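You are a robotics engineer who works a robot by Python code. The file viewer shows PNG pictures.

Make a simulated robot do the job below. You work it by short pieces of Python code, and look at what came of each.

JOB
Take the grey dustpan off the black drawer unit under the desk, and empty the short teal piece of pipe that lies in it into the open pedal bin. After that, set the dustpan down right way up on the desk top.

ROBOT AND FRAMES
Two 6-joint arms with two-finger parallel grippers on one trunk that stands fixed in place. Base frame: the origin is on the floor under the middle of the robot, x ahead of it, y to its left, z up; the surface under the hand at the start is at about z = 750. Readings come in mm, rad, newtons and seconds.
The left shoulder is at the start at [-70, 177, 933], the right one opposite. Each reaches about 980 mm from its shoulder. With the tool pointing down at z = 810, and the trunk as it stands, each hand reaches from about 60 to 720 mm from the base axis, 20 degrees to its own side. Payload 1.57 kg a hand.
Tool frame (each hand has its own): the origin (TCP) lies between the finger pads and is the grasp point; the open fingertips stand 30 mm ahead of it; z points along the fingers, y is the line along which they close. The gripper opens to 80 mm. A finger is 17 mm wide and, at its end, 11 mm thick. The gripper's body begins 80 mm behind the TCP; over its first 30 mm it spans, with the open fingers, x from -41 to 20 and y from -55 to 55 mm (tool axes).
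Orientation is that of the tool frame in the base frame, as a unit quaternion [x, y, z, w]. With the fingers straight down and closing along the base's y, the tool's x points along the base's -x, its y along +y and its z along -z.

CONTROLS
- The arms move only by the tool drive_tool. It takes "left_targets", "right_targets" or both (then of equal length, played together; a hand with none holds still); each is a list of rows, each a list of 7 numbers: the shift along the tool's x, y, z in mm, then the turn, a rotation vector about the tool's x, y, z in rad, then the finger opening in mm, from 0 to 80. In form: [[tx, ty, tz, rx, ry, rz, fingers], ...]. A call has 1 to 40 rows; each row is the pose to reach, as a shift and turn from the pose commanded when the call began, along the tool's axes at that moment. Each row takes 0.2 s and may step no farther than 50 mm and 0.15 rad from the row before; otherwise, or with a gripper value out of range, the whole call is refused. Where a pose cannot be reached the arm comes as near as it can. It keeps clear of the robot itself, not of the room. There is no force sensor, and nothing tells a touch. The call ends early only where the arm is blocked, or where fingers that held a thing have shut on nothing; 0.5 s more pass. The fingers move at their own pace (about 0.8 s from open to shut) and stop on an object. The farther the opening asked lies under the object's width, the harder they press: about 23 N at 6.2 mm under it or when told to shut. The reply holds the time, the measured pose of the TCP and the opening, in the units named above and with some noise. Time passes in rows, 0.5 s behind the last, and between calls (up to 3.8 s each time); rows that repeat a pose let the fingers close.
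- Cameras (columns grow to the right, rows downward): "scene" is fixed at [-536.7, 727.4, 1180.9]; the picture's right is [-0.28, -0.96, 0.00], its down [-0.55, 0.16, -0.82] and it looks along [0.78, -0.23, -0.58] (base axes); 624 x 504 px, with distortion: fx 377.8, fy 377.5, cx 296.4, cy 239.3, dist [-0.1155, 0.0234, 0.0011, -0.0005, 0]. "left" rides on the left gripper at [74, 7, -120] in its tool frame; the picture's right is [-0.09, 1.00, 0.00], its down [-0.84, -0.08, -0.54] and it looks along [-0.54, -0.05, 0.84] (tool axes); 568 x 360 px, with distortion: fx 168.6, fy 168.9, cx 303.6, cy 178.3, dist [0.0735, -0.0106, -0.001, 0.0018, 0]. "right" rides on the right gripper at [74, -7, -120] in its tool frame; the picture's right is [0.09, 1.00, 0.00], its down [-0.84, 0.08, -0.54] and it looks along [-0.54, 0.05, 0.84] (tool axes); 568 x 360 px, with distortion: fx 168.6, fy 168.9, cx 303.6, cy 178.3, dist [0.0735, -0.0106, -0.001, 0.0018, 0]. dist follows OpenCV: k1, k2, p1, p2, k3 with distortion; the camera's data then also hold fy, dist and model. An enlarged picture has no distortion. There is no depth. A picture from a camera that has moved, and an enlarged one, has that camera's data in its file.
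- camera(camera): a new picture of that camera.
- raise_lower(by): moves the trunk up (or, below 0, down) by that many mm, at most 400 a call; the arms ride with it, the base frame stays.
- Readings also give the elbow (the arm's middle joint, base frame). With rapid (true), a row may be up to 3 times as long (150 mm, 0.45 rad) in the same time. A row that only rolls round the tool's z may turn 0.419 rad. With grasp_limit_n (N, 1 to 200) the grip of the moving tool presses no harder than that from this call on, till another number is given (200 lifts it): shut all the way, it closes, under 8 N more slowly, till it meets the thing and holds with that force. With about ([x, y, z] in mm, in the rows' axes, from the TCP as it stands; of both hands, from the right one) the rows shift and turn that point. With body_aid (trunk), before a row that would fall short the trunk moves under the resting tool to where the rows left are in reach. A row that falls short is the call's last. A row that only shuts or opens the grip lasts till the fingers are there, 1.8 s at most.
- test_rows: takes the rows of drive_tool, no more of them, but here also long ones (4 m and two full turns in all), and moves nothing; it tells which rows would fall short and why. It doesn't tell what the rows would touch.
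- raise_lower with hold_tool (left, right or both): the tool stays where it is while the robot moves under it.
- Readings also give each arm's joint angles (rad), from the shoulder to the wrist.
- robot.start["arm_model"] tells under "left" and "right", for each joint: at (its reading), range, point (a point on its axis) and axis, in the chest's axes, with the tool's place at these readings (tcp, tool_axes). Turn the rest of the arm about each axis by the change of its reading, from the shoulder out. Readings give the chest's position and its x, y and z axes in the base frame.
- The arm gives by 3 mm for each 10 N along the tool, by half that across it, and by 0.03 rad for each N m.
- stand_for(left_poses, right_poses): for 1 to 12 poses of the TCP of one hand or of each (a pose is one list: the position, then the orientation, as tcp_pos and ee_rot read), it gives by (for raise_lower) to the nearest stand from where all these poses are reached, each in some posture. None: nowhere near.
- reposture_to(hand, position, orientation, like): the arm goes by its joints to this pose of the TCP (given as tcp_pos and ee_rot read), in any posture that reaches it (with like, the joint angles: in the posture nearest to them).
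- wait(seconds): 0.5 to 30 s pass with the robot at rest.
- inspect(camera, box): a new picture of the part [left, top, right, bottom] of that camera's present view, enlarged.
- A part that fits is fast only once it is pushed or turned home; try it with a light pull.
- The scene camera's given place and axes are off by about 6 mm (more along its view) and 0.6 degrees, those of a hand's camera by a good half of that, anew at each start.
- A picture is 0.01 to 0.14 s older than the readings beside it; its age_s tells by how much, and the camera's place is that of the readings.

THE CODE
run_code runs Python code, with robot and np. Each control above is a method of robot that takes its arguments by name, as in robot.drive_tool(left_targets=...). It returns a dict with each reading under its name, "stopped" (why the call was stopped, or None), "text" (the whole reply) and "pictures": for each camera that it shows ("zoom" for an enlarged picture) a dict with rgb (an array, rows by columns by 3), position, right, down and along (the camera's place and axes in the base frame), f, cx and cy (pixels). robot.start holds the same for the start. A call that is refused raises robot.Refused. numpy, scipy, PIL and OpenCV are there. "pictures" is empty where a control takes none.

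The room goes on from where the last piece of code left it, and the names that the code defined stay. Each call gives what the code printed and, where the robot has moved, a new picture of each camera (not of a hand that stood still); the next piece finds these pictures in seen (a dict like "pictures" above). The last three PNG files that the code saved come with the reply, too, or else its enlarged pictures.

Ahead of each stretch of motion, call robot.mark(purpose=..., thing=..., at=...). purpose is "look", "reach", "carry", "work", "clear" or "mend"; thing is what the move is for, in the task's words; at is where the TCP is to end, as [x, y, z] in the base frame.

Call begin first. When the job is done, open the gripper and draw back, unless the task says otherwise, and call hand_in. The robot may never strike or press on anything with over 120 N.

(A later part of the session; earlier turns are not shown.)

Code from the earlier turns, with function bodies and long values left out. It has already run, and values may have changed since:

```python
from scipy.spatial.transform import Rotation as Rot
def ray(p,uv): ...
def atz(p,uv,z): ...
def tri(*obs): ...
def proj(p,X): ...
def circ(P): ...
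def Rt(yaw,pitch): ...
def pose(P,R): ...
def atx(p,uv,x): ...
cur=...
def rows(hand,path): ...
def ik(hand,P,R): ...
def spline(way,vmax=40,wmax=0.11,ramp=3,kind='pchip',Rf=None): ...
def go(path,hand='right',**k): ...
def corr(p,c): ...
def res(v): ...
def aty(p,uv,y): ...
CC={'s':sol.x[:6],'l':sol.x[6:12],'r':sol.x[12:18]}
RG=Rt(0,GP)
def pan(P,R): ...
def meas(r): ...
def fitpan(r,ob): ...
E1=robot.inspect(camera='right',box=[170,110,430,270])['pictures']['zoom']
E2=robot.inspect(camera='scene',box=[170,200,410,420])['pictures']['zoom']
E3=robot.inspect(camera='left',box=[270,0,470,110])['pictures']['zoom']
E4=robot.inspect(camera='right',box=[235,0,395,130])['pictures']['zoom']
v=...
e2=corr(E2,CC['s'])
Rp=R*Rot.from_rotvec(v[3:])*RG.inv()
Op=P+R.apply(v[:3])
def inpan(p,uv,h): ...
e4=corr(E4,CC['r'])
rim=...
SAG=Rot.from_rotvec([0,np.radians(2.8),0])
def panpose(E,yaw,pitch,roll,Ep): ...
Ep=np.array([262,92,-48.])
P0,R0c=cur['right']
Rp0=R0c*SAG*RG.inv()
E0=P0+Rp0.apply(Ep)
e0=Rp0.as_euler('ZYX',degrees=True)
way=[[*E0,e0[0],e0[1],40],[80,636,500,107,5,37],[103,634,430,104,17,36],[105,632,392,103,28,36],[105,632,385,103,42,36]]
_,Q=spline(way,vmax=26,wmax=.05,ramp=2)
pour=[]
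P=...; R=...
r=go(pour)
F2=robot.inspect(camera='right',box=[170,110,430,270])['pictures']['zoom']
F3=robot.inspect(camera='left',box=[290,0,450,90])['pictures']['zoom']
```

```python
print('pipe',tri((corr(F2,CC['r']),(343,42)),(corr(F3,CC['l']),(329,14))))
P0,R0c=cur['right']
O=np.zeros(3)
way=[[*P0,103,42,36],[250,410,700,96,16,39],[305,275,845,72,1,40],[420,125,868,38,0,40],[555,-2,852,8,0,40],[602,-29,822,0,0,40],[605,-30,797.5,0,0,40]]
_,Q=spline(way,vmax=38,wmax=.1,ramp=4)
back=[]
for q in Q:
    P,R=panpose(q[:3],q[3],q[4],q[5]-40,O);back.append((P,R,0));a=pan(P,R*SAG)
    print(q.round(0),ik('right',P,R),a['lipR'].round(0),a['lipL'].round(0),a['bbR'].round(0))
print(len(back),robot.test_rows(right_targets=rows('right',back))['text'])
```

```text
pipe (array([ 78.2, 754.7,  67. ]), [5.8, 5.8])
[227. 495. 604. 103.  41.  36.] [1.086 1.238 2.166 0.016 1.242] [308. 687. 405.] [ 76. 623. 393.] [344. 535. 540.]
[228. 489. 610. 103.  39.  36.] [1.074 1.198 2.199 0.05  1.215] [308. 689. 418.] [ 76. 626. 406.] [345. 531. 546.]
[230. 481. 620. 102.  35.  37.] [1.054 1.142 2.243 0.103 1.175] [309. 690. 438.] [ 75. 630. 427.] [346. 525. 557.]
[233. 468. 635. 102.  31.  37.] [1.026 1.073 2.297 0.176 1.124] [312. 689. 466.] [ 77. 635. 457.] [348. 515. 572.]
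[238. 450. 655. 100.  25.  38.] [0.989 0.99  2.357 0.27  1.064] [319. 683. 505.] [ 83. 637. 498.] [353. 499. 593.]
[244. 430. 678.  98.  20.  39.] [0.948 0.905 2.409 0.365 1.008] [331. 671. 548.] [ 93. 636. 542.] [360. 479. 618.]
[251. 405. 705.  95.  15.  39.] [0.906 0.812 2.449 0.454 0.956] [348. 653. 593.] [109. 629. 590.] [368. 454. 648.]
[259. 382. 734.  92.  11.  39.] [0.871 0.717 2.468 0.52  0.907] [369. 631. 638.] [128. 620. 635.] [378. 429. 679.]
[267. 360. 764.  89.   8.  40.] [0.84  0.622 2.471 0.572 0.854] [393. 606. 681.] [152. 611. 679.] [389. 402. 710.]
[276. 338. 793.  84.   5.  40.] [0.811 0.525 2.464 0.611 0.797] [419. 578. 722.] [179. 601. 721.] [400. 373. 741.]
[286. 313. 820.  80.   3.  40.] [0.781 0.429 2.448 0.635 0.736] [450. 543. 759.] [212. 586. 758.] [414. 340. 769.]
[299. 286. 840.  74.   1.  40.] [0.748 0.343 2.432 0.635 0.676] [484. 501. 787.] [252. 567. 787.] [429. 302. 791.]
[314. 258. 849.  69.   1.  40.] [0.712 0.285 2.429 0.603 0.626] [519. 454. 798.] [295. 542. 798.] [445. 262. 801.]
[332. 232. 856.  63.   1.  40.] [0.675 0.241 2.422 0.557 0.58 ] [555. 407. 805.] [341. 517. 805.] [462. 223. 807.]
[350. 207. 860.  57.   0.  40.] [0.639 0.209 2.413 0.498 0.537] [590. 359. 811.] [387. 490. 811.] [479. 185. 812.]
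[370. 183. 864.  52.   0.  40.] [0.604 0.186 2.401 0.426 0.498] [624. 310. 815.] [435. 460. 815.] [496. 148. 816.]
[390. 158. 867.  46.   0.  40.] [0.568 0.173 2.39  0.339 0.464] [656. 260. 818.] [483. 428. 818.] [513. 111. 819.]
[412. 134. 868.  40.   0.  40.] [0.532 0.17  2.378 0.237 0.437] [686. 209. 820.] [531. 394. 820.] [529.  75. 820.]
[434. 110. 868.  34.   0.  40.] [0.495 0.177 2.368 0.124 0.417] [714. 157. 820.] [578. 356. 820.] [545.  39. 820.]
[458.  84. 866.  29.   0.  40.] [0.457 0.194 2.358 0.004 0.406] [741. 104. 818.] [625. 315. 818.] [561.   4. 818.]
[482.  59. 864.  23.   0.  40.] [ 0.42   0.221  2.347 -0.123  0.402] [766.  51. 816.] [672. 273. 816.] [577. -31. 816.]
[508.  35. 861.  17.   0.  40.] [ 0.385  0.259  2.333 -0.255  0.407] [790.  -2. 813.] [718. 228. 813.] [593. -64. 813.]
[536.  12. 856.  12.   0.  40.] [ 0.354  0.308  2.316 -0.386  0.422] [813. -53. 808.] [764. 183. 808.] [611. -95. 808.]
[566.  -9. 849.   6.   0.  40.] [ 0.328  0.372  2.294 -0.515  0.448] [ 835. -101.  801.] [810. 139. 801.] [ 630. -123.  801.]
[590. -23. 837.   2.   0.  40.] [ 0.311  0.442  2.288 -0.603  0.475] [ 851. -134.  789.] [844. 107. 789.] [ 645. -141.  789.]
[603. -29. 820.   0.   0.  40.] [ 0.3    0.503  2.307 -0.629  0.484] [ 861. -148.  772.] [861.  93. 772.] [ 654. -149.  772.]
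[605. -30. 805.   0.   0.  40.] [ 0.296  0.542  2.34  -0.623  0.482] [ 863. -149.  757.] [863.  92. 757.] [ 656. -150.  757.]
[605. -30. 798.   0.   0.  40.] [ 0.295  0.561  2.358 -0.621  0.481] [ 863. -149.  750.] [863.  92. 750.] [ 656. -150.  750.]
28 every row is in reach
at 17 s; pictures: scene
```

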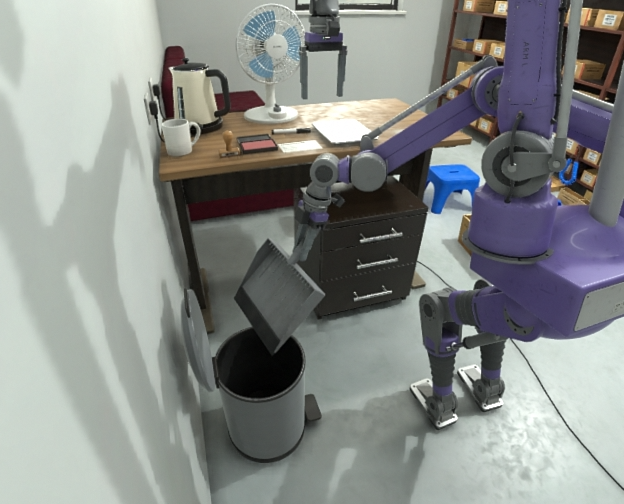

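```python
way=[[*P0,103,42,36],[245,410,705,97,16,39],[298,280,852,75,1,40],[420,125,876,38,0,40],[555,-2,858,8,0,40],[602,-29,824,0,0,40],[605,-30,797,0,0,40]]
_,Q=spline(way,vmax=38,wmax=.1,ramp=4)
Q=np.r_[Q[:-1],[(Q[-2]*0.35+Q[-1]*0.65)],Q[-1:]]
back=[(*panpose(q[:3],q[3],q[4],q[5]-40,O),0) for q in Q]
t=robot.test_rows(right_targets=rows('right',back))['text'];print(t,Q[-5:].round(0))
assert 'every row' in t
robot.mark(purpose='carry',thing='grey dustpan',at=[605,-30,797])
r=go(back)
G1=robot.inspect(camera='right',box=[170,110,430,270])['pictures']['zoom']
G2=robot.inspect(camera='scene',box=[325,75,465,165])['pictures']['zoom']
G3=robot.inspect(camera='left',box=[90,175,250,295])['pictures']['zoom']
```

```text
every row is in reach [[593. -24. 838.   1.   0.  40.]
 [603. -29. 819.   0.   0.  40.]
 [605. -30. 804.   0.   0.  40.]
 [605. -30. 800.   0.   0.  40.]
 [605. -30. 797.   0.   0.  40.]]
time: 23.8
left_tcp_pos: [350.8, 408.7, 982.1]
left_ee_rot: [0.0, 1.0, 0.0, 0.0]
left_width: 80.1
left_joint angles: [0.562, 0.051, 0.0, 1.583, 0.094, 1.422, -0.569]
left_elbow: [5.7, 187.5, 1267.2]
right_tcp_pos: [604.7, -28.5, 797.7]
right_ee_rot: [-0.002, 0.873, 0.001, 0.487]
right_width: 21.8
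right_joint angles: [-0.295, 0.559, 0.0, 2.356, -0.627, 0.471, 0.681]
right_elbow: [153.6, -123.5, 1188.6]
right joints allow a turn about the tool's z of: [2.269, -3.665]
trunk travel left (down, up): [-217.0, 110.0]
chest position: [-99.2, -0.5, 939.7]
chest axes: [[0.9845, 0.0, -0.1752], [0.0, 1.0, 0.0], [0.1752, 0.0, 0.9845]]
at 24 s; pictures: scene, right, 095_zoom.png, 096_zoom.png, 097_zoom.png
```

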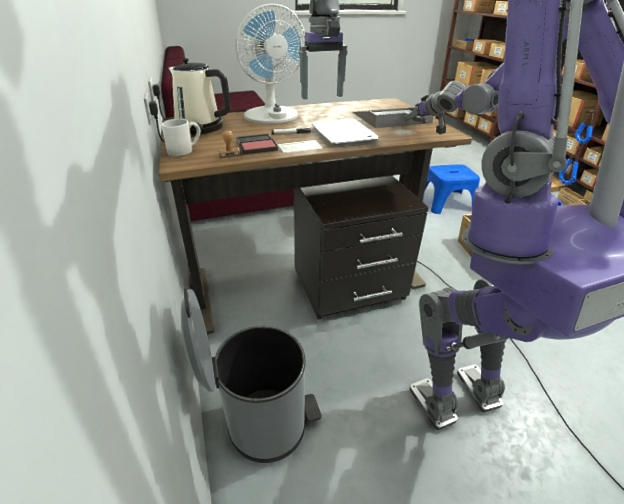

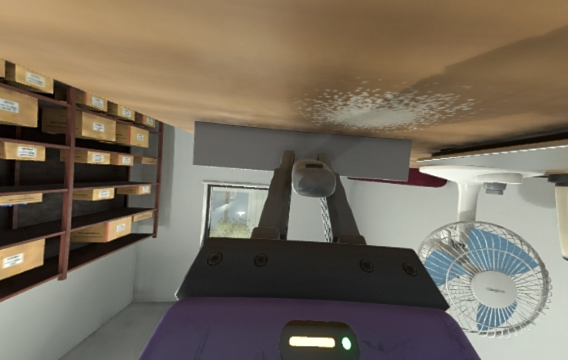

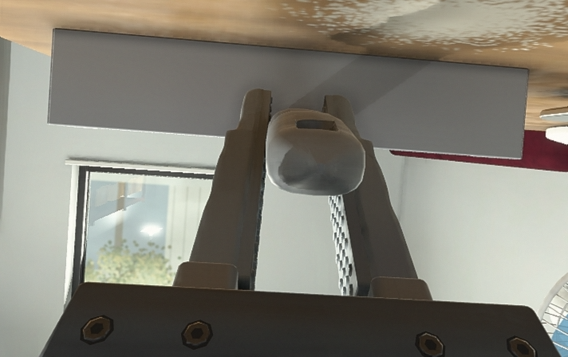

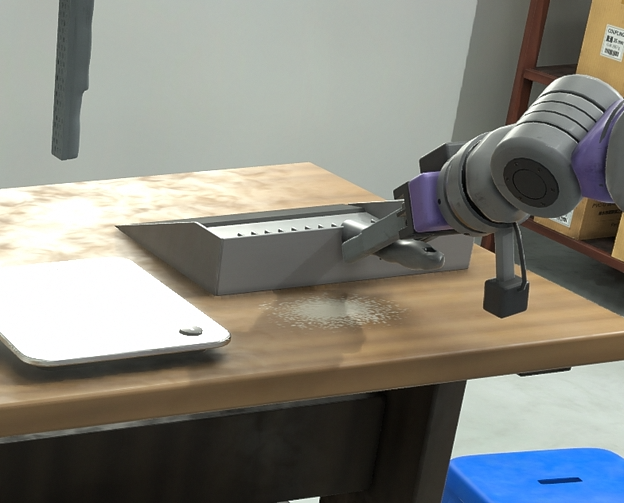

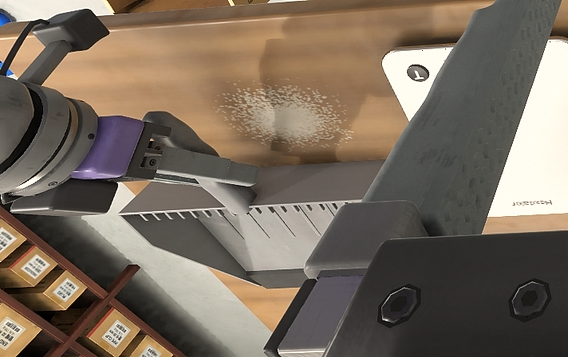

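```python
P0,R0c=cur['right']
p,Q=spline([[*P0,0,32.2,60],[560,-30,835,0,33,80],[490,-30,905,0,38,80]],vmax=35,ramp=2)
p=[(P0,R0c,60)]+p
t=robot.test_rows(right_targets=rows('right',p))['text'];print(t)
assert 'every row' in t
robot.mark(purpose='clear',thing='grey dustpan',at=[490,-30,905])
r=go(p)
H1=robot.inspect(camera='right',box=[180,60,440,220])['pictures']['zoom']
H2=robot.inspect(camera='scene',box=[300,70,480,175])['pictures']['zoom']
H3=robot.inspect(camera='left',box=[310,0,430,68])['pictures']['zoom']
```

```text
every row is in reach
time: 26.5
left_tcp_pos: [351.0, 408.6, 982.0]
left_ee_rot: [0.0, 1.0, 0.0, 0.0]
left_width: 80.1
left_joint angles: [0.562, 0.051, 0.0, 1.583, 0.094, 1.422, -0.569]
left_elbow: [5.7, 187.5, 1267.2]
right_tcp_pos: [490.3, -28.6, 906.3]
right_ee_rot: [0.002, 0.898, 0.0, 0.44]
right_width: 80.0
right_joint angles: [-0.389, 0.065, 0.0, 2.133, -0.628, 0.613, 0.728]
right_elbow: [11.5, -168.5, 1268.7]
right joints allow a turn about the tool's z of: [2.269, -3.665]
trunk travel left (down, up): [-217.0, 110.0]
chest position: [-99.1, -0.5, 939.7]
chest axes: [[0.9845, 0.0, -0.1754], [0.0, 1.0, 0.0], [0.1754, 0.0, 0.9845]]
at 27 s; pictures: scene, right, 101_zoom.png, 102_zoom.png, 103_zoom.png
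```

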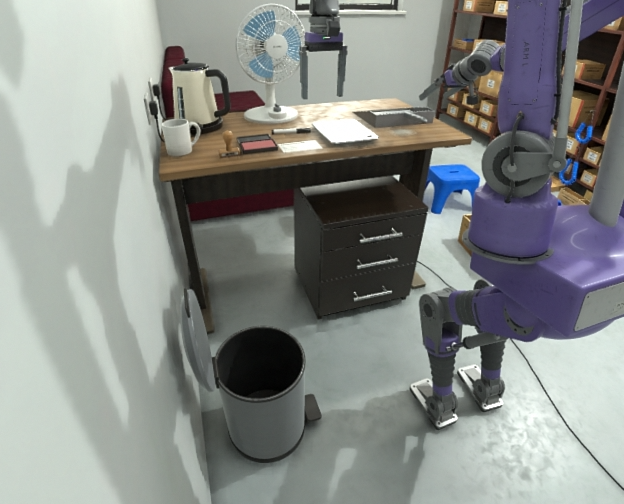

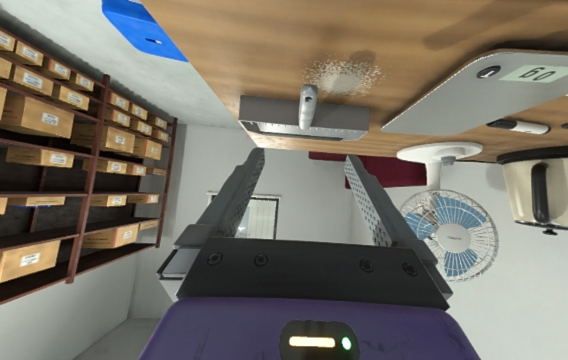

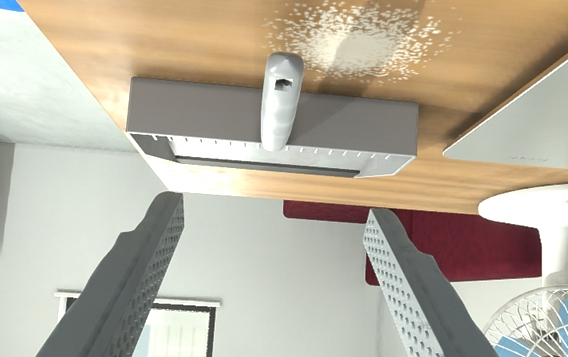

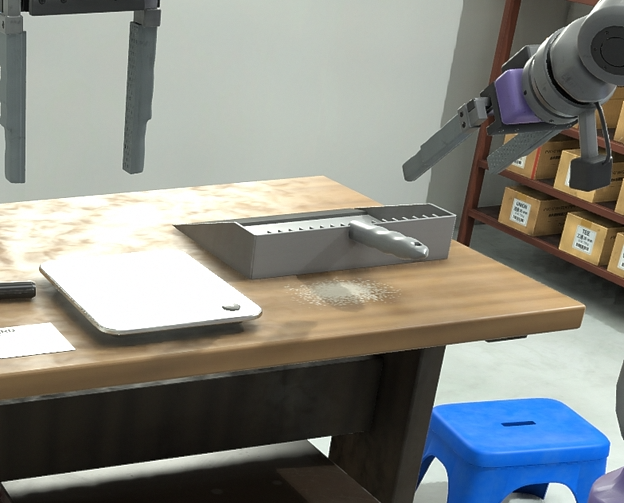

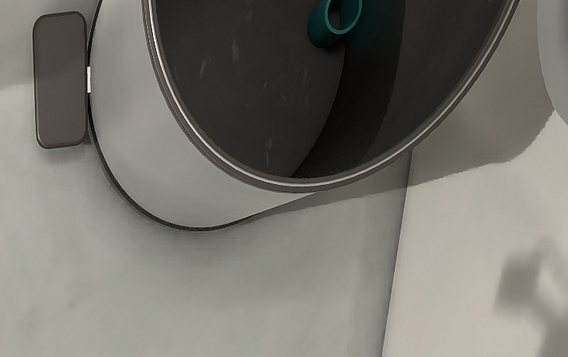

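Request:
hand_in()

```text
Handed in.
```

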